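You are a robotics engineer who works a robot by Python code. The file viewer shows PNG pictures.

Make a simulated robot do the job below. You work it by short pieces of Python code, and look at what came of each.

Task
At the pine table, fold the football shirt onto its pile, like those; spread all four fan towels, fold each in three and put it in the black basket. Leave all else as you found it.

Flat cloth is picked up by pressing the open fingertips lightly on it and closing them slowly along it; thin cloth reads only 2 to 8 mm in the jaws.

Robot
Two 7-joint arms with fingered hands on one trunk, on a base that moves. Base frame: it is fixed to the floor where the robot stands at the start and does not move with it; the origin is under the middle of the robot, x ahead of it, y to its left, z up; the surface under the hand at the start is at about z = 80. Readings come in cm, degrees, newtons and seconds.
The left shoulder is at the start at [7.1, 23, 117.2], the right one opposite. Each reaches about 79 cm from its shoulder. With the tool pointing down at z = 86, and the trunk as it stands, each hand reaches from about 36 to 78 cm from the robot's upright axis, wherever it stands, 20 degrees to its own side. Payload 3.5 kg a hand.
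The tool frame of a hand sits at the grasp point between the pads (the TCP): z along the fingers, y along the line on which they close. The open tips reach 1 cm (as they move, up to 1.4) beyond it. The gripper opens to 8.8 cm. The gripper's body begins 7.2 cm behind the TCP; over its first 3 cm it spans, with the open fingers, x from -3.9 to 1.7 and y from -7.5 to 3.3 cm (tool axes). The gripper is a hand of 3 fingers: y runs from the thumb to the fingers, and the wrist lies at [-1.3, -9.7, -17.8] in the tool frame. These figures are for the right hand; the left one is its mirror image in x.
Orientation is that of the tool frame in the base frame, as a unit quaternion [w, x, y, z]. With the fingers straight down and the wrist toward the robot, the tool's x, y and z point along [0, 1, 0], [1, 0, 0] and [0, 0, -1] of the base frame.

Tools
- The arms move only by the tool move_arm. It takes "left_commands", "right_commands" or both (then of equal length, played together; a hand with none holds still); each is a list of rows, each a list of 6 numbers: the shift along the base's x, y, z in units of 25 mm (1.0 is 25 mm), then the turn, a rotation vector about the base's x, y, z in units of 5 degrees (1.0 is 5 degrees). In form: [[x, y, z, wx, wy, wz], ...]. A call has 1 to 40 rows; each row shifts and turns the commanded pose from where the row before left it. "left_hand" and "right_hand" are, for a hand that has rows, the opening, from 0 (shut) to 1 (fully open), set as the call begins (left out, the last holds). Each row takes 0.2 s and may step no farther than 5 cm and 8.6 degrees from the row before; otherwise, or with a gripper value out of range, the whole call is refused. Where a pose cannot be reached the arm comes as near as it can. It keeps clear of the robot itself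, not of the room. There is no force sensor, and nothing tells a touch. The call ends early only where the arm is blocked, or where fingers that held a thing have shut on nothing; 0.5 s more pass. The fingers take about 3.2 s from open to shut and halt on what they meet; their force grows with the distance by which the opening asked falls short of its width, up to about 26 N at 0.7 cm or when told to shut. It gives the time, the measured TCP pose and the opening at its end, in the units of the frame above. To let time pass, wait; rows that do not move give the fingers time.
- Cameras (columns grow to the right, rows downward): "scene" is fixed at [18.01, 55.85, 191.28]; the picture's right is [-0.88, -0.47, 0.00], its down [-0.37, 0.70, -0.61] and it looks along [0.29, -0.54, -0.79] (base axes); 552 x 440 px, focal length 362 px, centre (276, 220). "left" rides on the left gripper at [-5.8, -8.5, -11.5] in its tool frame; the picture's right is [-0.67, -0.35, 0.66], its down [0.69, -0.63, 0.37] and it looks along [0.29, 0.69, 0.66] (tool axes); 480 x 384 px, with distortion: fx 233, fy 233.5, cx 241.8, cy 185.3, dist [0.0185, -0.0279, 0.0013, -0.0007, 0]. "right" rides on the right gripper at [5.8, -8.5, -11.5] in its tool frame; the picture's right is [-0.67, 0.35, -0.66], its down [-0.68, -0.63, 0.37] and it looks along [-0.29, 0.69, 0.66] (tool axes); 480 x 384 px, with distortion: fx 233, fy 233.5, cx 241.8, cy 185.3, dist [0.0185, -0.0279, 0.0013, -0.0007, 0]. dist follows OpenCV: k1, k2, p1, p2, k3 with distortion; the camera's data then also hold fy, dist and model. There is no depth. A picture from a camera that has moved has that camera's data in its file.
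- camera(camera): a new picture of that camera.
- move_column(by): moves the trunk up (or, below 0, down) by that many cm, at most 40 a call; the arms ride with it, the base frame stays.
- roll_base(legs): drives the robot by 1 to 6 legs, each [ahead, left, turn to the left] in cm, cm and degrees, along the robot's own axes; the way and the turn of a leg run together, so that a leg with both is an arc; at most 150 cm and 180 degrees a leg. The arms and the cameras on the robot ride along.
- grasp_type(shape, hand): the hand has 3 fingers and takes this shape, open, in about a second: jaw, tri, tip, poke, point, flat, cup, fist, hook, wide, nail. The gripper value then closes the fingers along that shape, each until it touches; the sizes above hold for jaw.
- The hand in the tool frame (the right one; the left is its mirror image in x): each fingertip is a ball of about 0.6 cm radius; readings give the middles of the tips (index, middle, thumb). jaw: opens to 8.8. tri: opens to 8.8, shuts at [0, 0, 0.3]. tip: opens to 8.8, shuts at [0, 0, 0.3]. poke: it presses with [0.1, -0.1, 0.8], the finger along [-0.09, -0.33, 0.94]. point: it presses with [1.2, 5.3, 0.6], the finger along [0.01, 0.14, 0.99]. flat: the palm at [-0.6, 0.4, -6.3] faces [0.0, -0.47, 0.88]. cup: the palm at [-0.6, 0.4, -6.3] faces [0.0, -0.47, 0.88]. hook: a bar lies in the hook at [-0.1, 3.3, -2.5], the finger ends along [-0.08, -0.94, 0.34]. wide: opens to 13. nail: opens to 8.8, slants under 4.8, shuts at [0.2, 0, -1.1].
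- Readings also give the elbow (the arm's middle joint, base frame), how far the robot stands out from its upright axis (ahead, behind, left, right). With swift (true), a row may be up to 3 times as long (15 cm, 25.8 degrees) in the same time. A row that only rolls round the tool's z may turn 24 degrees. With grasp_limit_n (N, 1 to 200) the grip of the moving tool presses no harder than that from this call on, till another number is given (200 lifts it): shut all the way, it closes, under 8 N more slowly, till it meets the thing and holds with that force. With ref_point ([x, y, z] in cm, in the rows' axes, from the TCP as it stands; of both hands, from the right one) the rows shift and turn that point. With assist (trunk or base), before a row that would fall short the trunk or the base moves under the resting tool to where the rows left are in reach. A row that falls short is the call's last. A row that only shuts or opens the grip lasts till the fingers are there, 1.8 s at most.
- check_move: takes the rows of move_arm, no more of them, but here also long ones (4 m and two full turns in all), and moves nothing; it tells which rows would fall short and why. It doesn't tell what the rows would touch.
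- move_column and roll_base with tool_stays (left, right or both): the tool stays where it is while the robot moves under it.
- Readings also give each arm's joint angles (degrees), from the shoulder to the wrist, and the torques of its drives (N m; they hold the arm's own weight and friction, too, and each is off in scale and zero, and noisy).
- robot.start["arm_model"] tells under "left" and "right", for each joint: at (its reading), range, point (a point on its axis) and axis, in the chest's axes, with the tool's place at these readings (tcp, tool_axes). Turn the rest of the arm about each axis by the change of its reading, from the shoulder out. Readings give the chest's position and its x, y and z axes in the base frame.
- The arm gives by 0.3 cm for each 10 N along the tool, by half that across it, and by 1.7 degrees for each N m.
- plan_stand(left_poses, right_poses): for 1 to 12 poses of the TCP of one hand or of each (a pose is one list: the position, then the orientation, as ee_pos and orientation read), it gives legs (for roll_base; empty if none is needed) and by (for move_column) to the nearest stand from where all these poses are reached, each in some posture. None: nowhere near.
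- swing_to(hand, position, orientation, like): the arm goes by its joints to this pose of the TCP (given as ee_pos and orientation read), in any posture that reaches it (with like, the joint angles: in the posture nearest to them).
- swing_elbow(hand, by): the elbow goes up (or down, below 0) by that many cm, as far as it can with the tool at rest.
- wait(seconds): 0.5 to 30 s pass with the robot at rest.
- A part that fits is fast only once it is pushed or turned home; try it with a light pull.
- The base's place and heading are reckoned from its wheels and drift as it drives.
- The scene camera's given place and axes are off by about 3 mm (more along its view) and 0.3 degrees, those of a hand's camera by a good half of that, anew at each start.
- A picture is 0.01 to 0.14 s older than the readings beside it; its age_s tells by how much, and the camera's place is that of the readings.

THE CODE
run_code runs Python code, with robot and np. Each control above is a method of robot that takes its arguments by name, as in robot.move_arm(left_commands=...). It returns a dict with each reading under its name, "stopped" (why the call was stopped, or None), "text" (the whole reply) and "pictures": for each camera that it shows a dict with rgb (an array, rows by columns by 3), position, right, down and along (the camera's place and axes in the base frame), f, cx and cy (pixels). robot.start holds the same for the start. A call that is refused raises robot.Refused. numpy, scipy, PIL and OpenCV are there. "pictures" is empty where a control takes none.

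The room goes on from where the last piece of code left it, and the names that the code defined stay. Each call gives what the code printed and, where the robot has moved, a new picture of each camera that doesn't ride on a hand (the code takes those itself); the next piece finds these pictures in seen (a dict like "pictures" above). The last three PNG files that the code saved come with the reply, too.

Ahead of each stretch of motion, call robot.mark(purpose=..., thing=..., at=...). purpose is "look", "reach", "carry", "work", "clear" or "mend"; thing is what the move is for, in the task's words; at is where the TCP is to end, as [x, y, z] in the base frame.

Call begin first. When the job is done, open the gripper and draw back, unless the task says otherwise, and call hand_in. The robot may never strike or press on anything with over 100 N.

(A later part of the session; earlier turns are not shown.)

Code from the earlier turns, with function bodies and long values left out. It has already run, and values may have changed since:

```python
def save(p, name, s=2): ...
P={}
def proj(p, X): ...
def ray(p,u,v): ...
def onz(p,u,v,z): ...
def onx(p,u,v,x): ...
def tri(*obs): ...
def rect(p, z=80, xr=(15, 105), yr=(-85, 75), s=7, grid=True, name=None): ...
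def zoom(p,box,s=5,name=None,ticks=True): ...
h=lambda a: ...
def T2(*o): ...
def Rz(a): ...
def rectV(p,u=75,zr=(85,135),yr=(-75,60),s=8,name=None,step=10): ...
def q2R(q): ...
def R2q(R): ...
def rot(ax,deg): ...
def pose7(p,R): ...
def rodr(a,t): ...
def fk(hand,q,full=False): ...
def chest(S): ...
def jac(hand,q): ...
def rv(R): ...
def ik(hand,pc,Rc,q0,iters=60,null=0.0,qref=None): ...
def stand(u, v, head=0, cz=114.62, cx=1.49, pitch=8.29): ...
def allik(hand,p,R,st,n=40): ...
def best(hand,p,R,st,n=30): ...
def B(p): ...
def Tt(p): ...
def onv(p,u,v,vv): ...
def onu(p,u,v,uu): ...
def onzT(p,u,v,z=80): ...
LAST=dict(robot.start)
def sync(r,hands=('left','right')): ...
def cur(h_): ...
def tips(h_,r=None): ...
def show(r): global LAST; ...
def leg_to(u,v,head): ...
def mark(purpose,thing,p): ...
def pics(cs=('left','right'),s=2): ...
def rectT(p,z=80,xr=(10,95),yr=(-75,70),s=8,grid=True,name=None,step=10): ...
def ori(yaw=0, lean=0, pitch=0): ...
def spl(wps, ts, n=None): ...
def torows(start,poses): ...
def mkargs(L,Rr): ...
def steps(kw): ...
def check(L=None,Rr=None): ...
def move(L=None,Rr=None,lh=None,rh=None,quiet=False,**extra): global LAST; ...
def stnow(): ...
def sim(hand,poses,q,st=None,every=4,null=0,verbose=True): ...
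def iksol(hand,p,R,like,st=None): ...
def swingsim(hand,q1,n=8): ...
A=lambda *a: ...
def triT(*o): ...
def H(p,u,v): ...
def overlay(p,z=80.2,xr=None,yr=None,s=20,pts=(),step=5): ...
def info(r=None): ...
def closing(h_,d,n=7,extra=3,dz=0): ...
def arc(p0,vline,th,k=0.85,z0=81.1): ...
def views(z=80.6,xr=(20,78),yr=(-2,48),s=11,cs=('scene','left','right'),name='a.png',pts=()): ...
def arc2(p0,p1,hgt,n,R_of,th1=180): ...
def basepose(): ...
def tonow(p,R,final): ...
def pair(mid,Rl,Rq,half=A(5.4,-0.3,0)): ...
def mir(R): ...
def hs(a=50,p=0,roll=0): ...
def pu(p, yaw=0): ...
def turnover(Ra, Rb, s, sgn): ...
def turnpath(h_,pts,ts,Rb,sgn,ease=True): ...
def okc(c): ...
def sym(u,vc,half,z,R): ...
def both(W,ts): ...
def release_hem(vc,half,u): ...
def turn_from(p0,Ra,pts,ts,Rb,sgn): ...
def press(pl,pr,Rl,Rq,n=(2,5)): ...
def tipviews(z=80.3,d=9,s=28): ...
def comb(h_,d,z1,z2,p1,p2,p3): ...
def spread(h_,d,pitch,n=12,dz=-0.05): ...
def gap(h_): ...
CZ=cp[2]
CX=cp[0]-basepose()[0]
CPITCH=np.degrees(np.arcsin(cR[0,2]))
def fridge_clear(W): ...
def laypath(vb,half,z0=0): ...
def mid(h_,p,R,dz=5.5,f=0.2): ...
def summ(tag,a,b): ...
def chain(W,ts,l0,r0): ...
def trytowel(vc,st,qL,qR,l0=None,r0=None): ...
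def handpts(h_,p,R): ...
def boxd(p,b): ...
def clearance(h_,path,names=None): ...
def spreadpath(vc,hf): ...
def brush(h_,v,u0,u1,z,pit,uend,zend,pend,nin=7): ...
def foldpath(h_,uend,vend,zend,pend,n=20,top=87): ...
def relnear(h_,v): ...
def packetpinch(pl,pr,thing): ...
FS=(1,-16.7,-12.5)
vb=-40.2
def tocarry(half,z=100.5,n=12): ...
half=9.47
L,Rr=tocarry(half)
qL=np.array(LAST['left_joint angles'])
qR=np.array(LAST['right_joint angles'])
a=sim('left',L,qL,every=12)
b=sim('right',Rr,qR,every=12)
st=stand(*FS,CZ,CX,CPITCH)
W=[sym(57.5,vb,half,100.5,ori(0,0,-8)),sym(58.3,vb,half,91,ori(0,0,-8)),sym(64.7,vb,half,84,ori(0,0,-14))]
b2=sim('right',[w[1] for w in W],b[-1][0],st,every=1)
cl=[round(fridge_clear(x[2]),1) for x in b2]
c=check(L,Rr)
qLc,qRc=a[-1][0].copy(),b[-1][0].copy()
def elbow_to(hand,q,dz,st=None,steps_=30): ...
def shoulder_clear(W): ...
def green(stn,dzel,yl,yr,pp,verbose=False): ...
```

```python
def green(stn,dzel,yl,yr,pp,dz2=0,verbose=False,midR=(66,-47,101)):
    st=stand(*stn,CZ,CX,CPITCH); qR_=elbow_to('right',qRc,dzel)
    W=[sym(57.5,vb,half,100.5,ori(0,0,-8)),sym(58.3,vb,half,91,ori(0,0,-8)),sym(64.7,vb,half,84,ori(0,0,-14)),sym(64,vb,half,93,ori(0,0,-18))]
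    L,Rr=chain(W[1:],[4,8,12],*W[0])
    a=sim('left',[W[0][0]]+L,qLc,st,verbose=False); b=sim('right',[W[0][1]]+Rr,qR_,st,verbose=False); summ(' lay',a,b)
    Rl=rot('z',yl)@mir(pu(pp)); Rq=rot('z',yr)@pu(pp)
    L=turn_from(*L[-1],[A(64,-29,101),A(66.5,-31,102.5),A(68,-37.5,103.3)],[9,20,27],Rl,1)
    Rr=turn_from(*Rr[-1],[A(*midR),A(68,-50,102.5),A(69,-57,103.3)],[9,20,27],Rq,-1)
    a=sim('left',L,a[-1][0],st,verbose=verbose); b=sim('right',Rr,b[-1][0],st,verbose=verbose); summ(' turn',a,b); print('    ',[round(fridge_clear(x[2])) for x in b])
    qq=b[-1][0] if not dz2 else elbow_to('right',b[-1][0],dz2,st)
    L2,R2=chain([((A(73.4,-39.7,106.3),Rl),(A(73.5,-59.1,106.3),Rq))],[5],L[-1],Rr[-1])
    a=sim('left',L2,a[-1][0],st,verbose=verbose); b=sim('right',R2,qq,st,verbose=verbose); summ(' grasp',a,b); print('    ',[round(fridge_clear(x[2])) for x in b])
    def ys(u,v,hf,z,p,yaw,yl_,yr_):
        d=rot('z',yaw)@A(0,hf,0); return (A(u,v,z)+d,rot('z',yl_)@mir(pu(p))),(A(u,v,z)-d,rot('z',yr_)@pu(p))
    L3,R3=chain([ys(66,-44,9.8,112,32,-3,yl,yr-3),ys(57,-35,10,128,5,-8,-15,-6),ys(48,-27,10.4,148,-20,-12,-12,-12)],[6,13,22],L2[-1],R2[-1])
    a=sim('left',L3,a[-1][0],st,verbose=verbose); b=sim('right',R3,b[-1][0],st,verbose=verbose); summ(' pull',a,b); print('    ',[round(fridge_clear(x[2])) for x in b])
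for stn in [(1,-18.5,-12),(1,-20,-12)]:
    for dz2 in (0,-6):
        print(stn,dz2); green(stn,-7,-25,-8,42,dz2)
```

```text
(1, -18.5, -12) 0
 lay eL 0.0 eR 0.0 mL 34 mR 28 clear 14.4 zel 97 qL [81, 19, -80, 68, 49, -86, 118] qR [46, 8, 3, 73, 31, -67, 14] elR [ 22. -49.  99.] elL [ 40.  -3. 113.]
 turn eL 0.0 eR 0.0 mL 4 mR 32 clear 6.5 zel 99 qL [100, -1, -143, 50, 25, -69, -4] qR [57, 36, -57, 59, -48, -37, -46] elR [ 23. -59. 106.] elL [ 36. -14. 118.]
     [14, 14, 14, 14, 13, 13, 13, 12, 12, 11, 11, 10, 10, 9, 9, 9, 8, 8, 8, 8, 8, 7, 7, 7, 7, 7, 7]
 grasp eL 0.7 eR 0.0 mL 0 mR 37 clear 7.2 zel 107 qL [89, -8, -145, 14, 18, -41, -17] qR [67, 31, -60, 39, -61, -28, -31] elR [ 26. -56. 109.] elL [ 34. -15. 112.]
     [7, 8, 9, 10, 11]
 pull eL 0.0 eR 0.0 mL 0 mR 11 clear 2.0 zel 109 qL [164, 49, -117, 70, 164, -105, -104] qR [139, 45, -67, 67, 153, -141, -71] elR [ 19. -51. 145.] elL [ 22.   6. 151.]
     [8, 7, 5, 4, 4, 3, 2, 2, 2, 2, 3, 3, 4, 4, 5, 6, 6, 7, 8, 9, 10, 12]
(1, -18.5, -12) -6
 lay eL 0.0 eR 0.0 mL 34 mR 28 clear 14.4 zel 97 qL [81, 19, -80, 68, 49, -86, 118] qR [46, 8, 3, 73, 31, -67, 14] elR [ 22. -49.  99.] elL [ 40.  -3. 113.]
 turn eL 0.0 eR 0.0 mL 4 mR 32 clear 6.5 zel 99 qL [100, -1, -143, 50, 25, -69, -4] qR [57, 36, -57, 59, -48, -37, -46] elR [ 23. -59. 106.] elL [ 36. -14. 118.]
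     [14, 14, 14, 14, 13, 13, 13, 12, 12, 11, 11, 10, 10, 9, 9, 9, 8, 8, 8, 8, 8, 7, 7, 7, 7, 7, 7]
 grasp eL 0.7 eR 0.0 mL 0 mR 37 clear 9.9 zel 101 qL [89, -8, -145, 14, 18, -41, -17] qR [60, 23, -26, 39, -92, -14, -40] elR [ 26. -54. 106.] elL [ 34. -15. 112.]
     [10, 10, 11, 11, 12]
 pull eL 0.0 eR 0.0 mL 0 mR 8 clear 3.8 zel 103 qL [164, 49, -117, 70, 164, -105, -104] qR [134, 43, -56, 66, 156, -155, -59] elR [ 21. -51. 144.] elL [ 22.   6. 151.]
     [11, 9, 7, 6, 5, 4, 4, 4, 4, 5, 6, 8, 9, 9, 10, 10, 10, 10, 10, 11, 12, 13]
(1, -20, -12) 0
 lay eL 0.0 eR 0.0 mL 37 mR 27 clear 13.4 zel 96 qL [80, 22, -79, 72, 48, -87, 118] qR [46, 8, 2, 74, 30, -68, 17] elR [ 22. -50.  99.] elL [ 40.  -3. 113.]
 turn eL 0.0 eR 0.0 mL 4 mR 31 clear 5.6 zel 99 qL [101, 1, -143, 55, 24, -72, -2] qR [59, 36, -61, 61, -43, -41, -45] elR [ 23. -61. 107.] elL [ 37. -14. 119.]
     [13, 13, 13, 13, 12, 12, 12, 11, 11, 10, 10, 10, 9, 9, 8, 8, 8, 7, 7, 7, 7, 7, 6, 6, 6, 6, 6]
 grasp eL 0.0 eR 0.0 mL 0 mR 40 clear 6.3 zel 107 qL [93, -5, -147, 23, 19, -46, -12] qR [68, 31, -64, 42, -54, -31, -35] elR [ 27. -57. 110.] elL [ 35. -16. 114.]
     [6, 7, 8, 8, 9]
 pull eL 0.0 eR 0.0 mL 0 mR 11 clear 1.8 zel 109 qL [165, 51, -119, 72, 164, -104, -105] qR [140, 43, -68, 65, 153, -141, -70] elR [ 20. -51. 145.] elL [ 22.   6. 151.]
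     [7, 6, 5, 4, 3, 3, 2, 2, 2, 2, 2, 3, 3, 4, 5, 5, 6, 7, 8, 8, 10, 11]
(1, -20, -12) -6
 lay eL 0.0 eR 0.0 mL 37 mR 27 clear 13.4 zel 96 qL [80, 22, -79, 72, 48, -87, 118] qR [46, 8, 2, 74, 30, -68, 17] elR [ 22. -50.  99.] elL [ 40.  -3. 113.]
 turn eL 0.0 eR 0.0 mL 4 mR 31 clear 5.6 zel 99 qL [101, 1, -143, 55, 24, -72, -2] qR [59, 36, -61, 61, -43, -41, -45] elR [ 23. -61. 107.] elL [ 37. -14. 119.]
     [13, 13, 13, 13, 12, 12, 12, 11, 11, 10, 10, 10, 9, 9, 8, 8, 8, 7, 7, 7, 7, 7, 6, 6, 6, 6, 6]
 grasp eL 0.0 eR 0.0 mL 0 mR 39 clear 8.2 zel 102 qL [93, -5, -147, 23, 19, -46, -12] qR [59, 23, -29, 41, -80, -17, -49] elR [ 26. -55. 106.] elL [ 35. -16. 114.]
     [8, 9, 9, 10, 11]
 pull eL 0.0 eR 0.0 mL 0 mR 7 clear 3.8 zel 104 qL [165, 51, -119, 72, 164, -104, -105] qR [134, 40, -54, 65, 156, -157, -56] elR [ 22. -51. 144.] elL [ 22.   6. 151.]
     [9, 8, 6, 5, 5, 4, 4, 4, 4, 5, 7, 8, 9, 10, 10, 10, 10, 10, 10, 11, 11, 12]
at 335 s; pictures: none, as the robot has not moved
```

```python
def ys(u,v,hf,z,p,yaw,yl_,yr_):
    d=rot('z',yaw)@A(0,hf,0); return (A(u,v,z)+d,rot('z',yl_)@mir(pu(p))),(A(u,v,z)-d,rot('z',yr_)@pu(p))
def green(stn,dzel,yl,yr,pp,PW,verbose=False):
    st=stand(*stn,CZ,CX,CPITCH); qR_=elbow_to('right',qRc,dzel)
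    W=[sym(57.5,vb,half,100.5,ori(0,0,-8)),sym(58.3,vb,half,91,ori(0,0,-8)),sym(64.7,vb,half,84,ori(0,0,-14)),sym(64,vb,half,93,ori(0,0,-18))]
    L,Rr=chain(W[1:],[4,8,12],*W[0])
    a=sim('left',[W[0][0]]+L,qLc,st,verbose=False); b=sim('right',[W[0][1]]+Rr,qR_,st,verbose=False); summ(' lay',a,b)
    Rl=rot('z',yl)@mir(pu(pp)); Rq=rot('z',yr)@pu(pp)
    L=turn_from(*L[-1],[A(64,-29,101),A(66.5,-33,102.5),A(67.5,-38,103.3)],[9,20,27],Rl,1)
    Rr=turn_from(*Rr[-1],[A(65.5,-49,101),A(67,-53,102.5),A(67.5,-57.5,103.3)],[9,20,27],Rq,-1)
    a=sim('left',L,a[-1][0],st,verbose=verbose); b=sim('right',Rr,b[-1][0],st,verbose=verbose); summ(' turn',a,b); print('    ',[round(fridge_clear(x[2])) for x in b])
    L2,R2=chain([((A(73.4,-39.7,106.3),Rl),(A(73.5,-59.1,106.3),Rq))],[5],L[-1],Rr[-1])
    a=sim('left',L2,a[-1][0],st,verbose=verbose); b=sim('right',R2,b[-1][0],st,verbose=verbose); summ(' grasp',a,b); print('    ',[round(fridge_clear(x[2])) for x in b])
    L3,R3=chain(PW,[6,13,22],L2[-1],R2[-1])
    a=sim('left',L3,a[-1][0],st,verbose=verbose); b=sim('right',R3,b[-1][0],st,verbose=verbose); summ(' pull',a,b); print('    ',[round(fridge_clear(x[2])) for x in b])
PW=[ys(67,-44,9.8,112,32,-3,-28,-30),ys(58,-36,10,128,5,-8,-22,-30),ys(48,-29,10.4,148,-20,-12,-12,-20)]
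for stn in [(1.5,-19,-11),(1.5,-20,-11)]:
    for yl,yr,pp in [(-25,-22,40)]:
        print(stn); green(stn,-7,yl,yr,pp,PW)
```

```text
(1.5, -19, -11)
 lay eL 0.0 eR 0.0 mL 34 mR 28 clear 14.2 zel 96 qL [81, 19, -80, 69, 48, -86, 118] qR [44, 9, 4, 77, 31, -69, 16] elR [ 22. -49.  98.] elL [ 40.  -3. 113.]
 turn eL 0.0 eR 0.0 mL 5 mR 32 clear 6.9 zel 98 qL [102, -2, -142, 54, 27, -69, -5] qR [58, 37, -62, 68, -21, -61, -55] elR [ 24. -60. 107.] elL [ 37. -14. 119.]
     [14, 14, 13, 13, 13, 13, 12, 12, 11, 11, 11, 10, 10, 10, 9, 9, 9, 8, 8, 8, 8, 7, 7, 7, 7, 7, 7]
 grasp eL 0.0 eR 0.0 mL 0 mR 42 clear 7.7 zel 107 qL [91, -9, -147, 17, 21, -40, -18] qR [69, 30, -65, 44, -25, -47, -52] elR [ 28. -55. 110.] elL [ 34. -15. 113.]
     [8, 9, 9, 10, 12]
 pull eL 0.0 eR 0.2 mL 0 mR 0 clear 8.3 zel 109 qL [163, 46, -114, 68, 164, -106, -103] qR [145, -17, 80, 67, -14, -164, -120] elR [ 22. -26. 138.] elL [ 23.   4. 151.]
     [10, 10, 9, 9, 8, 8, 8, 9, 9, 10, 12, 14, 17, 19, 19, 19, 19, 19, 19, 19, 19, 19]
(1.5, -20, -11)
 lay eL 0.0 eR 0.0 mL 36 mR 27 clear 13.5 zel 96 qL [80, 21, -80, 72, 48, -87, 118] qR [44, 8, 2, 77, 30, -69, 17] elR [ 22. -50.  98.] elL [ 41.  -3. 113.]
 turn eL 0.0 eR 0.0 mL 5 mR 32 clear 6.5 zel 98 qL [103, 0, -142, 57, 26, -71, -3] qR [59, 37, -63, 68, -19, -63, -54] elR [ 24. -60. 107.] elL [ 37. -15. 120.]
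     [13, 13, 13, 13, 12, 12, 12, 11, 11, 10, 10, 10, 9, 9, 9, 8, 8, 8, 8, 7, 7, 7, 7, 7, 7, 7, 7]
 grasp eL 0.0 eR 0.0 mL 0 mR 43 clear 7.3 zel 107 qL [96, -5, -147, 28, 22, -46, -13] qR [69, 29, -66, 45, -23, -49, -52] elR [ 28. -56. 110.] elL [ 36. -16. 115.]
     [7, 8, 9, 10, 11]
 pull eL 0.0 eR 0.6 mL 0 mR 0 clear 7.8 zel 109 qL [164, 48, -115, 69, 164, -105, -103] qR [146, -18, 81, 66, -14, -164, -118] elR [ 21. -26. 138.] elL [ 22.   4. 151.]
     [10, 9, 9, 8, 8, 8, 8, 8, 9, 10, 12, 14, 16, 18, 18, 18, 18, 18, 18, 18, 18, 18]
at 335 s; pictures: none, as the robot has not moved
```

```python
FS=(1.5,-19,-11)
L,Rr=tocarry(half); print(L[-1][0],Rr[-1][0])
c=check(L,Rr)
if okc(c):
    mark('carry','yellow fan towel',A(57.5,-30.7,100.5))
    move(L,Rr); print(gap('left'),gap('right'))
    r=robot.swing_elbow(hand='right',by=float(99.3-LAST['right_elbow'][2])); show(r)
    qR=np.array(LAST['right_joint angles']); st=stand(*FS,CZ,CX,CPITCH)
    W=[sym(57.5,vb,half,100.5,ori(0,0,-8)),sym(58.3,vb,half,91,ori(0,0,-8)),sym(64.7,vb,half,84,ori(0,0,-14))]
    b2=sim('right',[w[1] for w in W],qR,st,every=1); cl=[round(fridge_clear(x[2]),1) for x in b2]; print(cl)
    if min(cl)>7.5:
        r=robot.roll_base(legs=[leg_to(*FS)]); show(r); sync(r); print(basepose(),gap('left'),gap('right')); pics()
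```

```text
[ 56.69933276  -3.64921101 100.5       ] [ 60.1671238  -22.26903983 100.5       ]
{'left_commands': (np.float64(1.8), np.float64(1.2), 12), 'right_commands': (np.float64(2.1), np.float64(1.2), 12)} every row is in reach
t 338.4 stopped None base [0.4, -2.39, 21.0]
  left [ 56.75  -3.83 100.48] open 0.0 q [86, 25, -72, 87, 72, -108, 124] el [ 36.  23. 118.]
  right [ 60.17 -22.36 100.57] open 0.0 q [49, 39, -23, 97, 63, -93, 55] el [ 27. -41. 105.]
  > left joints allow a turn about the tool's z of: [140.0, -40.0]
  > right joints allow a turn about the tool's z of: [80.0, -110.0]
1.76 1.65
t 339.7 stopped None base [0.4, -2.39, 21.0]
  left [ 56.75  -3.77 100.51] open 0.0 q [87, 26, -73, 87, 73, -107, 124] el [ 36.  23. 118.]
  right [ 60.11 -22.27 100.57] open 0.0 q [45, 16, 0, 96, 52, -108, 40] el [ 26. -32.  99.]
  right 0 p[57.5, -49.7, 100.5] e0.0 m39(j2) q[46, 16, 0, 94, 51, -106, 39] el[22, -53, 100] wr[45, -51, 117]
  right 1 p[58.3, -49.7, 91.0] e0.0 m39(j2) q[39, 16, -5, 86, 42, -85, 30] el[19, -52, 97] wr[46, -51, 107]
  right 2 p[64.7, -49.7, 84.0] e0.0 m38(j2) q[45, 15, -10, 59, 32, -52, 18] el[22, -51, 99] wr[51, -51, 99]
[np.float64(11.3), np.float64(10.2), np.float64(12.3)]
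t 341.9 stopped None base [8.71, -17.26, 11.1]
  left [ 57.77 -30.54 100.52] open 0.0 q [87, 26, -73, 87, 73, -107, 124] el [ 42.  -1. 118.]
  right [ 57.92 -49.37 100.55] open 0.0 q [45, 16, 0, 96, 52, -108, 40] el [ 23. -53.  99.]
(np.float64(1.7949250346354333), np.float64(-19.249673870485157), np.float64(-10.35)) 1.8 1.73
at 343 s; pictures: scene, left.png, right.png
```

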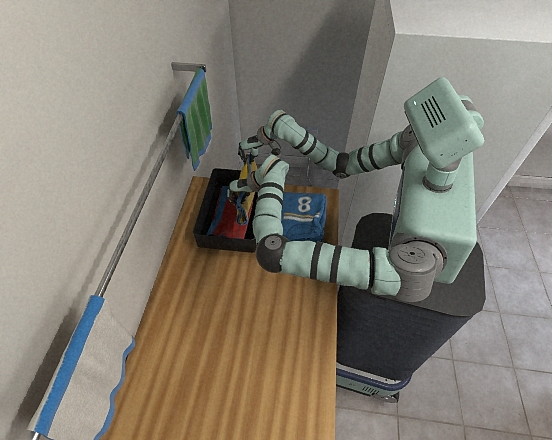

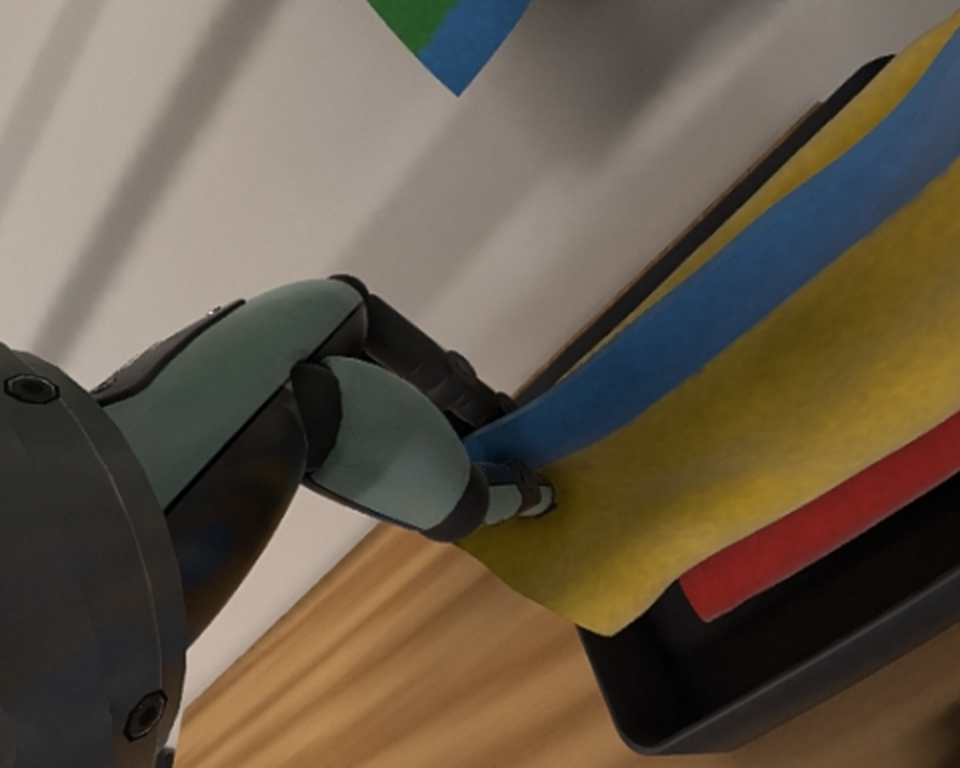

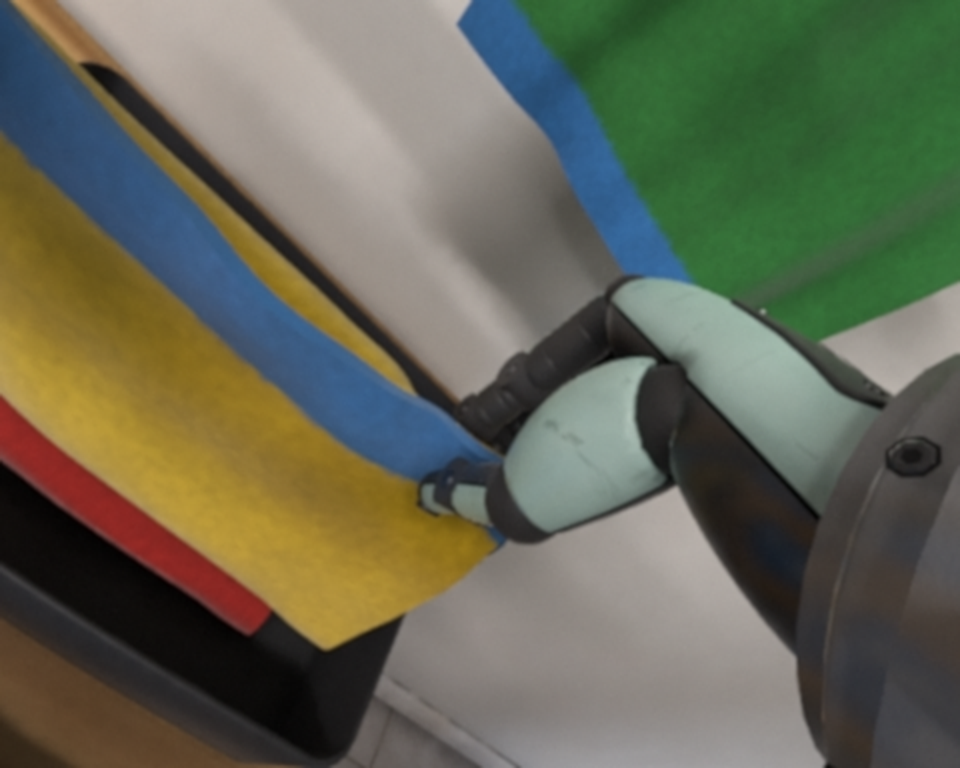

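```python
print('red near corners',onzT(P['left'],h(705),h(622),81.6).round(1),onzT(P['right'],h(250),h(636),81.6).round(1))
print('yellow bottom',onv(P['left'],h(610),h(636),-27.2).round(1),onv(P['right'],h(327),h(650),-52.4).round(1))
print('rim',onzT(P['left'],h(578),h(625),87.7).round(1),onzT(P['left'],h(950),h(575),87.7).round(1),onzT(P['right'],h(402),h(620),87.7).round(1))
print(cur('left')[0],cur('right')[0])
```

```text
red near corners [ 56.8 -27.6  81.6] [ 56.2 -52.   81.6]
yellow bottom [ 54.9 -27.2  92.2] [ 54.7 -52.4  90.6]
rim [ 57.9 -23.5  87.7] [ 52.  -37.8  87.7] [ 58.8 -56.8  87.7]
[ 57.77253303 -30.5422335  100.52      ] [ 57.91771774 -49.3693475  100.55      ]
at 343 s; pictures: none, as the robot has not moved
```

```python
def laydown(vb,half,dz,u0=58.8,u1=65.0,hang=9.5):
    zt=81+dz+hang
    return both([sym(u0,vb,half,(zt+100.5)/2,ori(0,0,-8)),sym(u0,vb,half,zt,ori(0,0,-8)),sym(u0+1.7,vb,half,zt-2,ori(0,0,-9)),sym(u1-2,vb,half,85.7+dz,ori(0,0,-12)),sym(u1,vb,half,82.8+dz,ori(0,0,-14))],[3,6,9,13,17])
vb=-39.95; half=9.42
L,Rr=laydown(vb,half,1.4)
c=check(L,Rr)
if okc(c):
    mark('carry','yellow fan towel',L[-1][0])
    move(L,Rr); info(); print(gap('left'),gap('right')); pics()
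    P['scene']=robot.camera(camera='scene')['pictures']['scene']; views(z=83,xr=(48,78),yr=(-60,-20),s=14)
```

```text
{'left_commands': (np.float64(1.6), np.float64(0.8), 17), 'right_commands': (np.float64(1.6), np.float64(0.8), 17)} every row is in reach
t 346.7 stopped None base [8.7, -17.24, 11.1]
  left [ 64.98 -30.45  84.31] open 0.0 q [75, 12, -84, 54, 43, -72, 113] el [ 39.  -5. 110.]
  right [ 65.01 -49.19  84.3 ] open 0.0 q [43, 15, -10, 63, 31, -54, 20] el [ 22. -52.  98.]
  > left joints allow a turn about the tool's z of: [50.0, -30.0]
  > right joints allow a turn about the tool's z of: [80.0, -50.0]
   left cmd [ 65.   -30.53  84.2 ] tips [[65.48, -31.08, 84.07], [65.44, -29.49, 83.87], [63.74, -30.39, 83.69]] tq [13.39, 2.38, 3.26, 0.26, -0.25, -0.14, -0.1]
   right cmd [ 65.   -49.37  84.2 ] tips [[65.43, -48.7, 83.96], [65.42, -50.14, 83.92], [63.8, -49.22, 83.69]] tq [12.38, 3.4, 1.97, 4.62, -0.26, 0.09, -0.04]
1.74 1.64
at 349 s; pictures: scene, left.png, right.png, a.png
```

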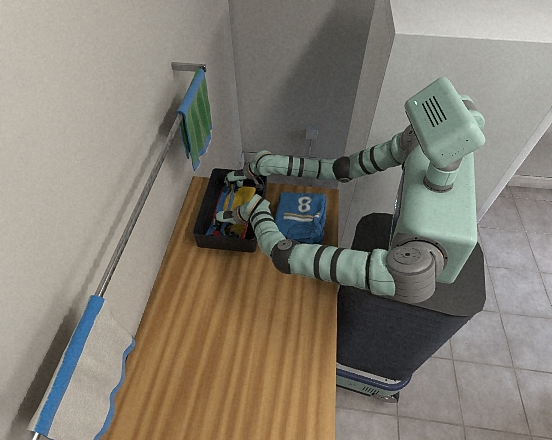

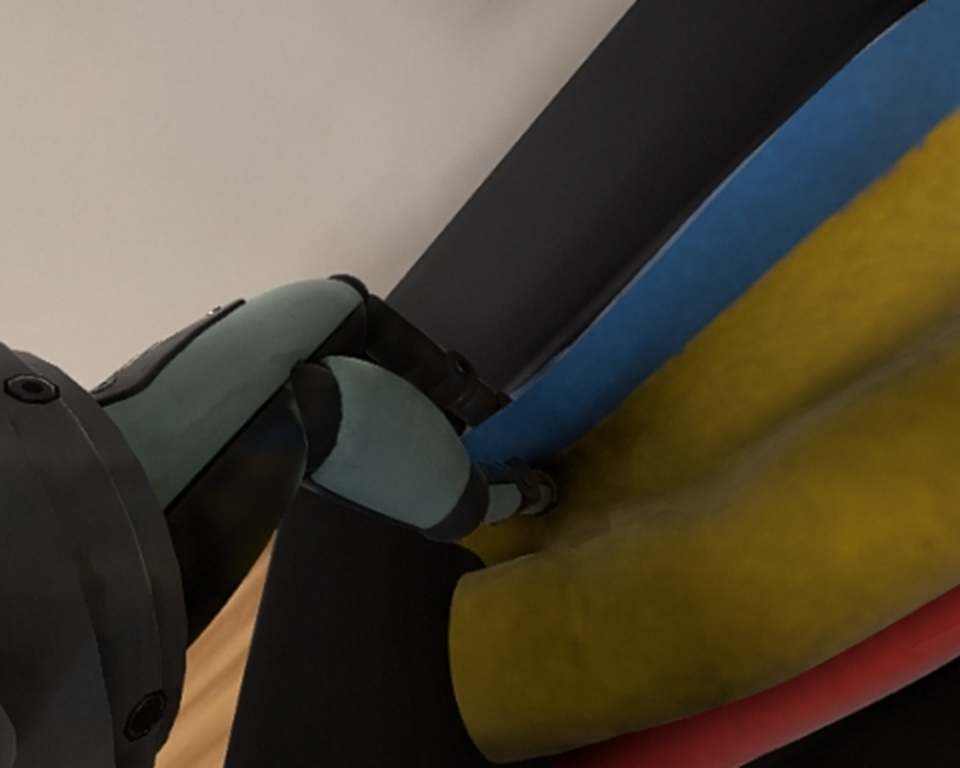

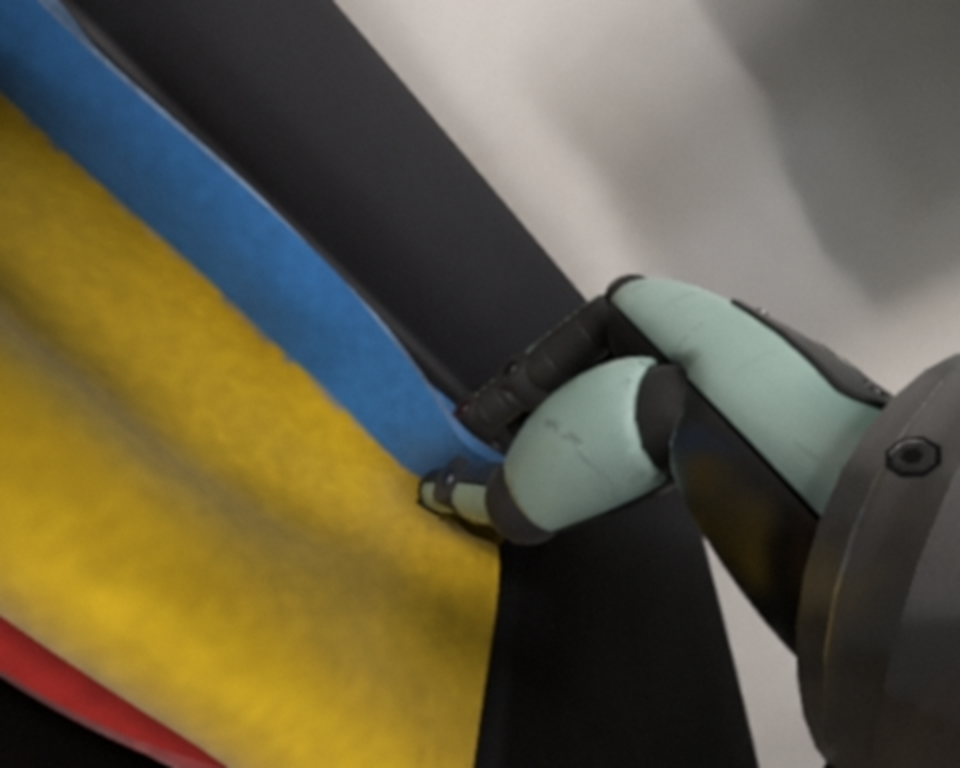

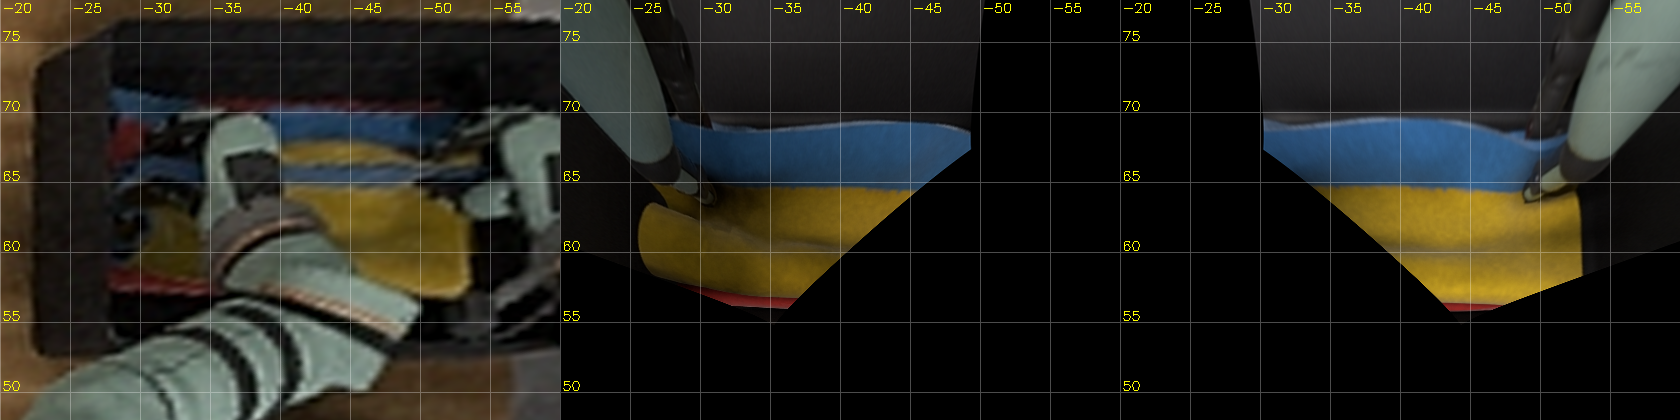

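```python
Rp=ori(0,0,-15)
L=spl([cur('left'),(A(66.4,-30.5,84.3),Rp)],[0,3]); Rr=spl([cur('right'),(A(65.6,-49.4,84.3),Rp)],[0,3])
L2=spl([L[-1],(A(67.0,-30.5,84.9),ori(0,0,-16))],[0,3]); R2=spl([Rr[-1],(A(66.3,-49.4,84.9),ori(0,0,-16))],[0,3])
L3=spl([L2[-1],(A(67.2,-30.5,86.3),ori(0,0,-17)),(A(65,-30.5,93),ori(0,0,-20))],[0,3,8]); R3=spl([R2[-1],(A(66.7,-49.4,86.3),ori(0,0,-17)),(A(65,-49.4,93),ori(0,0,-20))],[0,3,8])
c=check(L+L2+L3,Rr+R2+R3)
if okc(c):
    move(L,Rr,quiet=True)
    mark('clear','yellow fan towel',L3[-1][0])
    move(L2,R2,lh=0.2,rh=0.2,quiet=True); move(L3,R3,lh=0.5,rh=0.5); pics()
    P['scene']=robot.camera(camera='scene')['pictures']['scene']; views(z=83.3,xr=(48,78),yr=(-60,-20),s=14)
```

```text
{'left_commands': (np.float64(1.9), np.float64(0.6), 14), 'right_commands': (np.float64(1.9), np.float64(0.6), 14)} every row is in reach
t 359.0 stopped None base [8.7, -17.24, 11.1]
  left [ 65.02 -30.44  93.04] open 4.28 q [80, 20, -80, 70, 46, -86, 119] el [ 40.  -2. 113.]
  right [ 64.96 -49.36  93.05] open 4.28 q [43, 16, -7, 79, 33, -65, 25] el [ 22. -52.  98.]
  > left joints allow a turn about the tool's z of: [60.0, -50.0]
  > right joints allow a turn about the tool's z of: [110.0, -80.0]
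at 359 s; pictures: scene, left.png, right.png, a.png
```

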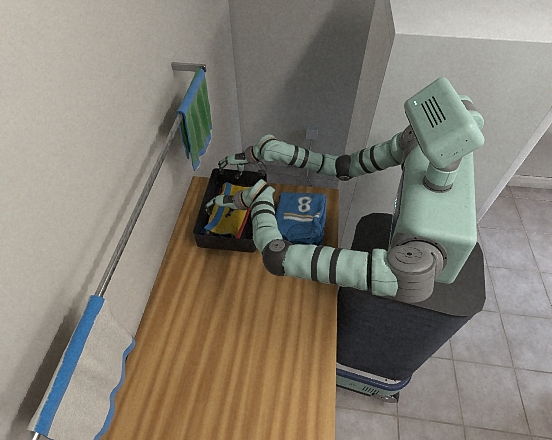

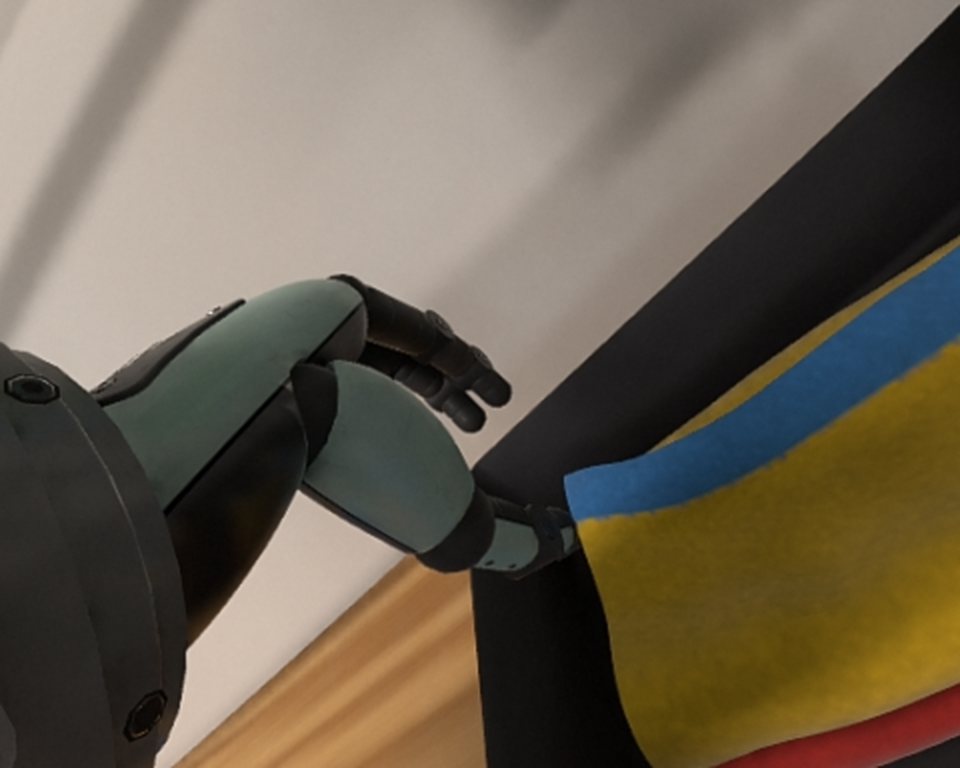

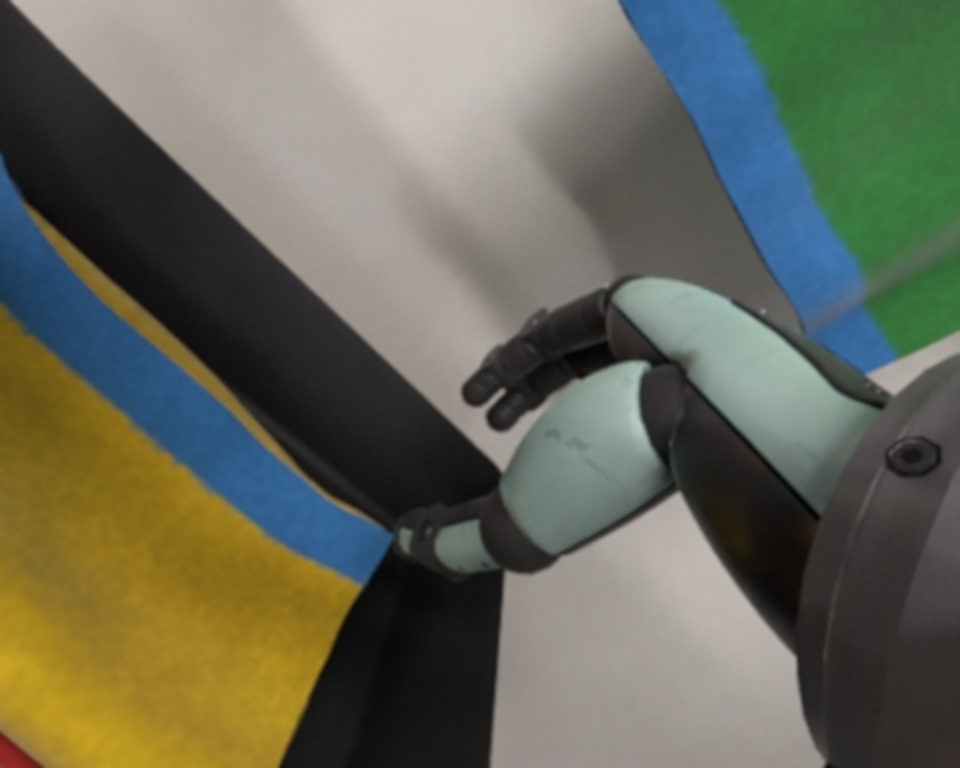

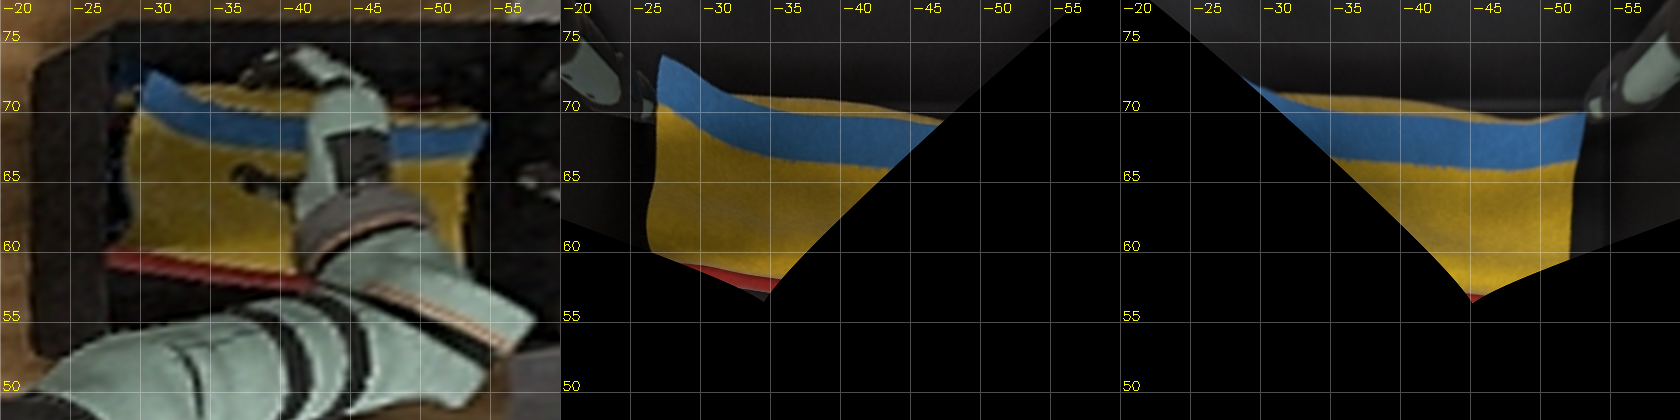

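```python
zoom(P['scene'],(185,160,285,260),9,'a.png')
print('green R corner',triT(H(P['right'],885,378),H(P['right'],885,378)) if False else '')
qL=np.array(LAST['left_joint angles']); qR=np.array(LAST['right_joint angles'])
yl,yr,pp=-25,-22,42
Rl=rot('z',yl)@mir(pu(pp)); Rq=rot('z',yr)@pu(pp)
L=turn_from(*cur('left'),[A(64.5,-31,101),A(66.5,-35,102.7),A(67.5,-38.3,103.3)],[9,20,27],Rl,1)
Rr=turn_from(*cur('right'),[A(65.5,-50,101),A(67,-54,102.7),A(68,-57.5,103.3)],[9,20,27],Rq,-1)
a=sim('left',L,qL,every=9); b=sim('right',Rr,qR,every=9); print([round(fridge_clear(x[2])) for x in b])
print(clearance('left',L[2:]),clearance('right',Rr[2:]))
L2,R2=chain([((A(73.4,-39.7,106.3),Rl),(A(73.5,-59.1,106.3),Rq))],[5],L[-1],Rr[-1])
a=sim('left',L2,a[-1][0],every=9); b=sim('right',R2,b[-1][0],every=9); print([round(fridge_clear(x[2])) for x in b])
PW=[ys(67,-44.5,9.8,112,32,-3,-28,-28),ys(58,-36,10,128,5,-8,-22,-20),ys(48.5,-29,10.4,147,-12,-10,-12,-5)]
L3,R3=chain(PW,[6,13,22],L2[-1],R2[-1])
a=sim('left',L3,a[-1][0],every=4); b=sim('right',R3,b[-1][0],every=4); print([round(fridge_clear(x[2])) for x in b])
c=check(L+L2,Rr+R2)
c=check(L[::2]+L2[::2]+L3[1::2],Rr[::2]+R2[::2]+R3[1::2])
```

```text
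green R corner 
  left 0 p[64.9, -30.5, 94.2] e0.0 m43(j2) q[82, 20, -82, 71, 46, -85, 113] el[41, -3, 114] wr[49, -29, 107]
  left 9 p[64.5, -31.1, 101.3] e0.0 m45(j2) q[97, 22, -98, 80, 43, -82, 69] el[41, -4, 122] wr[46, -30, 110]
  left 18 p[66.3, -34.6, 102.6] e0.0 m26(j3) q[104, 10, -121, 70, 33, -74, 31] el[39, -10, 123] wr[46, -31, 104]
  left 26 p[67.5, -38.3, 103.3] e0.0 m3(j3) q[102, -4, -144, 52, 27, -71, -3] el[36, -15, 119] wr[49, -31, 99]
  right 0 p[65.0, -49.4, 94.2] e0.0 m41(j2) q[43, 18, -9, 79, 32, -65, 22] el[22, -53, 99] wr[50, -50, 107]
  right 9 p[65.6, -50.1, 101.3] e0.0 m52(j2) q[48, 29, -29, 88, 17, -65, -4] el[23, -57, 102] wr[48, -45, 110]
  right 18 p[66.9, -53.6, 102.6] e0.0 m60(j2) q[55, 37, -51, 81, -5, -62, -26] el[24, -60, 106] wr[49, -45, 104]
  right 26 p[68.0, -57.5, 103.3] e0.0 m62(j2) q[61, 39, -69, 67, -19, -66, -47] el[25, -60, 108] wr[50, -49, 99]
[11, 11, 10, 10, 10, 9, 9, 9, 8, 8, 8, 8, 7, 7, 7, 7, 7, 7, 7, 7, 7, 7, 7, 7, 7, 7, 7]
{'green': (np.float64(3.1), 24, 0)} {'basket': (np.float64(5.9), 24, 6), 'green': (np.float64(2.8), 24, 0)}
  left 0 p[68.7, -38.6, 103.9] e0.0 m2(j3) q[101, -4, -145, 48, 26, -67, -4] el[36, -15, 118] wr[50, -31, 99]
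  left 4 p[73.4, -39.7, 106.3] e0.0 m1(j3) q[88, -11, -146, 11, 17, -39, -18] el[34, -15, 111] wr[55, -32, 102]
  right 0 p[69.1, -57.8, 103.9] e0.0 m61(j2) q[63, 38, -70, 64, -19, -64, -47] el[26, -60, 109] wr[51, -49, 99]
  right 4 p[73.5, -59.1, 106.3] e0.0 m45(j4) q[70, 32, -72, 47, -22, -53, -46] el[29, -56, 111] wr[56, -51, 102]
[8, 9, 9, 10, 11]
  left 0 p[72.5, -39.0, 106.8] e1.2 m0(j3) q[84, -13, -147, 2, 17, -34, -22] el[33, -16, 109] wr[55, -33, 102]
  left 4 p[68.6, -35.7, 110.7] e7.6 m0(j3) q[86, -14, -147, 2, 29, -37, -30] el[33, -16, 110] wr[54, -34, 104]
  left 8 p[64.1, -31.1, 118.0] e14.2 m0(j4) q[110, -14, -116, 2, 99, -62, -102] el[31, -20, 121] wr[52, -40, 124]
  left 12 p[59.4, -26.1, 128.0] e13.8 m0(j4) q[129, 2, -86, 2, 129, -105, -124] el[32, -17, 134] wr[53, -31, 147]
  left 16 p[55.2, -22.4, 136.6] e12.0 m0(j4) q[138, 9, -50, 2, 111, -130, -113] el[29, -14, 141] wr[48, -27, 158]
  left 20 p[51.2, -19.4, 145.0] e8.5 m0(j4) q[147, 13, -7, 2, 86, -152, -97] el[25, -11, 146] wr[43, -22, 166]
  left 21 p[50.3, -18.8, 147.0] e7.5 m0(j4) q[149, 14, -2, 2, 85, -159, -92] el[25, -10, 147] wr[41, -21, 168]
  right 0 p[72.4, -58.4, 106.8] e0.0 m53(j4) q[69, 35, -70, 55, -15, -57, -51] el[28, -58, 111] wr[55, -50, 103]
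  right 4 p[67.7, -55.2, 110.7] e0.0 m63(j4) q[66, 42, -62, 81, 7, -78, -66] el[27, -61, 111] wr[50, -45, 109]
  right 8 p[62.3, -50.7, 118.0] e0.0 m42(j4) q[69, 45, -49, 102, 39, -102, -77] el[26, -62, 114] wr[45, -41, 121]
  right 12 p[56.6, -45.9, 128.0] e0.0 m26(j6) q[81, 42, -34, 107, 85, -138, -67] el[29, -60, 120] wr[40, -38, 136]
  right 16 p[51.9, -42.5, 136.6] e0.0 m15(j6) q[100, 47, -37, 103, 119, -149, -57] el[28, -59, 130] wr[35, -37, 147]
  right 20 p[47.6, -39.8, 145.0] e0.0 m13(j6) q[119, 49, -42, 88, 141, -151, -60] el[25, -57, 138] wr[32, -37, 158]
  right 21 p[46.7, -39.2, 147.0] e0.0 m12(j6) q[123, 49, -44, 83, 146, -152, -61] el[24, -56, 140] wr[31, -37, 160]
[10, 9, 8, 8, 7, 7, 7, 6, 6, 7, 8, 9, 9, 9, 9, 9, 9, 9, 9, 9, 10, 10]
{'left_commands': (np.float64(1.4), np.float64(7.1), 32), 'right_commands': (np.float64(1.3), np.float64(6.7), 32)} every row is in reach
{'left_commands': (np.float64(6.2), np.float64(14.2), 28), 'right_commands': (np.float64(6.4), np.float64(13.3), 28)} every row is in reach
at 359 s; pictures: scene, a.png
```

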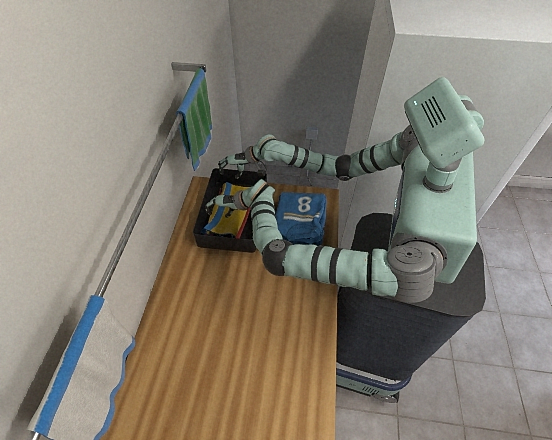

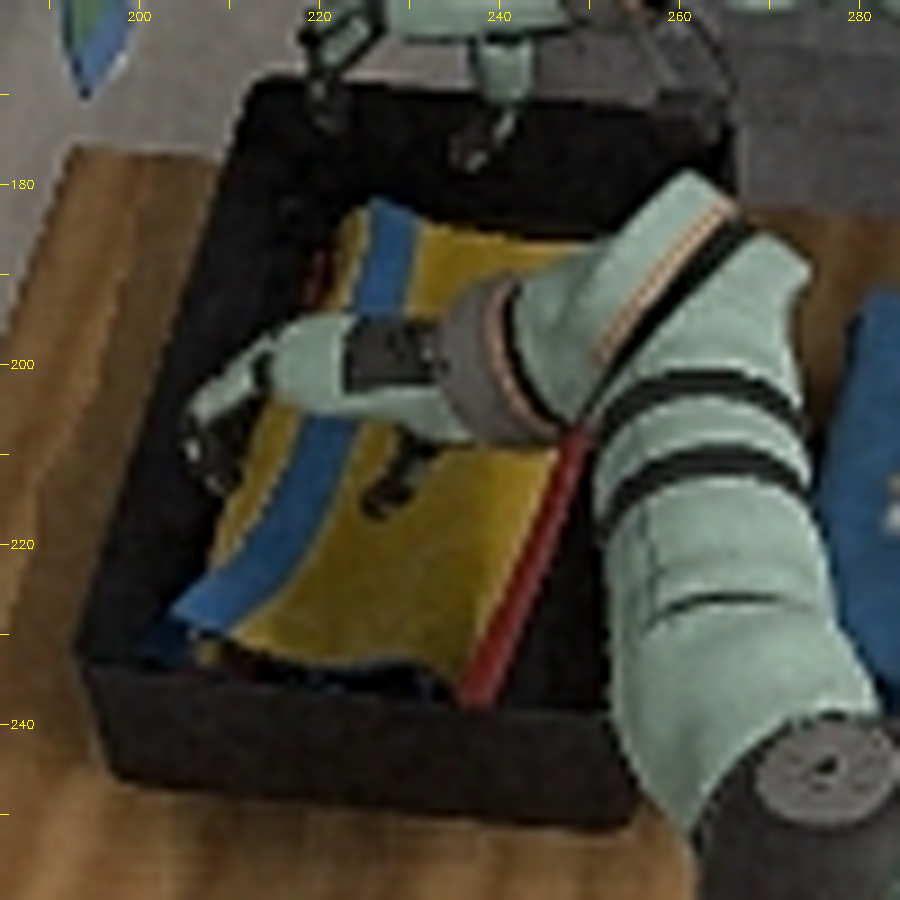

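```python
Rl=rot('z',-32)@mir(pu(40)); Rq=rot('z',-22)@pu(42)
L=turn_from(*cur('left'),[A(64.5,-31,101),A(66.5,-34.5,102.7),A(67.5,-37.5,103.3)],[9,20,27],Rl,1)
Rr=turn_from(*cur('right'),[A(66,-49.5,101),A(67.5,-53.5,102.7),A(68.3,-57.2,103.3)],[9,20,27],Rq,-1)
a=sim('left',L,qL,every=13); b=sim('right',Rr,qR,every=13); print([round(fridge_clear(x[2]),1) for x in b])
print(clearance('left',L[2:]),clearance('right',Rr[2:]))
L2,R2=chain([((A(73.4,-39.7,106.3),Rl),(A(73.5,-59.1,106.3),Rq))],[5],L[-1],Rr[-1])
a2=sim('left',L2,a[-1][0],every=9)
c=check(L,Rr)
if okc(c):
    mark('reach','green fan towel',L[-1][0])
    move(L[:14],Rr[:14],quiet=True); el=Tt(LAST['right_elbow']); print(el.round(1),b[13][2][3].round(1))
    if el[1]>b[13][2][3][1]-1.2:
        move(L[14:],Rr[14:]); pics()
```

```text
left 0 p[64.9, -30.5, 94.2] e0.0 m43(j2) q[82, 20, -82, 71, 46, -85, 113] el[41, -3, 114] wr[49, -29, 107]
  left 13 p[65.2, -32.2, 102.0] e0.0 m38(j3) q[101, 20, -109, 80, 35, -73, 50] el[41, -5, 123] wr[46, -29, 108]
  left 26 p[67.5, -37.5, 103.3] e0.0 m2(j3) q[104, 1, -145, 60, 17, -69, 4] el[38, -13, 121] wr[50, -28, 99]
  right 0 p[65.1, -49.4, 94.2] e0.0 m41(j2) q[43, 18, -9, 79, 32, -64, 22] el[22, -53, 99] wr[50, -50, 107]
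  right 13 p[66.7, -50.7, 102.0] e0.0 m55(j2) q[52, 32, -40, 85, 7, -63, -14] el[24, -58, 104] wr[49, -44, 108]
  right 26 p[68.3, -57.2, 103.3] e0.0 m61(j2) q[62, 38, -70, 66, -19, -66, -47] el[26, -60, 108] wr[51, -49, 99]
[np.float64(10.9), np.float64(10.6), np.float64(10.3), np.float64(10.1), np.float64(9.8), np.float64(9.6), np.float64(9.3), np.float64(9.1), np.float64(8.9), np.float64(8.7), np.float64(8.5), np.float64(8.3), np.float64(8.1), np.float64(7.9), np.float64(7.7), np.float64(7.6), np.float64(7.4), np.float64(7.4), np.float64(7.3), np.float64(7.3), np.float64(7.4), np.float64(7.4), np.float64(7.4), np.float64(7.5), np.float64(7.5), np.float64(7.6), np.float64(7.7)]
{'green': (np.float64(3.3), 24, 0)} {'basket': (np.float64(5.9), 24, 6), 'green': (np.float64(2.6), 24, 0)}
  left 0 p[68.7, -37.9, 103.9] e0.0 m1(j3) q[104, 0, -146, 55, 16, -65, 3] el[37, -14, 120] wr[51, -28, 100]
  left 4 p[73.4, -39.7, 106.3] e0.0 m0(j3) q[96, -4, -147, 30, 8, -44, -2] el[37, -14, 116] wr[56, -30, 102]
{'left_commands': (np.float64(1.2), np.float64(7.2), 27), 'right_commands': (np.float64(1.2), np.float64(6.7), 27)} every row is in reach
[ 23.8 -58.1 103.7] [ 24.  -58.1 103.8]
t 365.6 stopped None base [8.7, -17.24, 11.1]
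  left [ 67.54 -37.44 103.27] open 4.28 q [94, 12, -120, 62, 0, -67, -16] el [ 40.  -8. 118.]
  right [ 68.33 -57.25 103.4 ] open 4.28 q [62, 39, -70, 68, -18, -67, -48] el [ 26. -60. 108.]
  > left joints allow a turn about the tool's z of: [50.0, -70.0]
  > right joints allow a turn about the tool's z of: [90.0, -50.0]
at 366 s; pictures: scene, left.png, right.png
```

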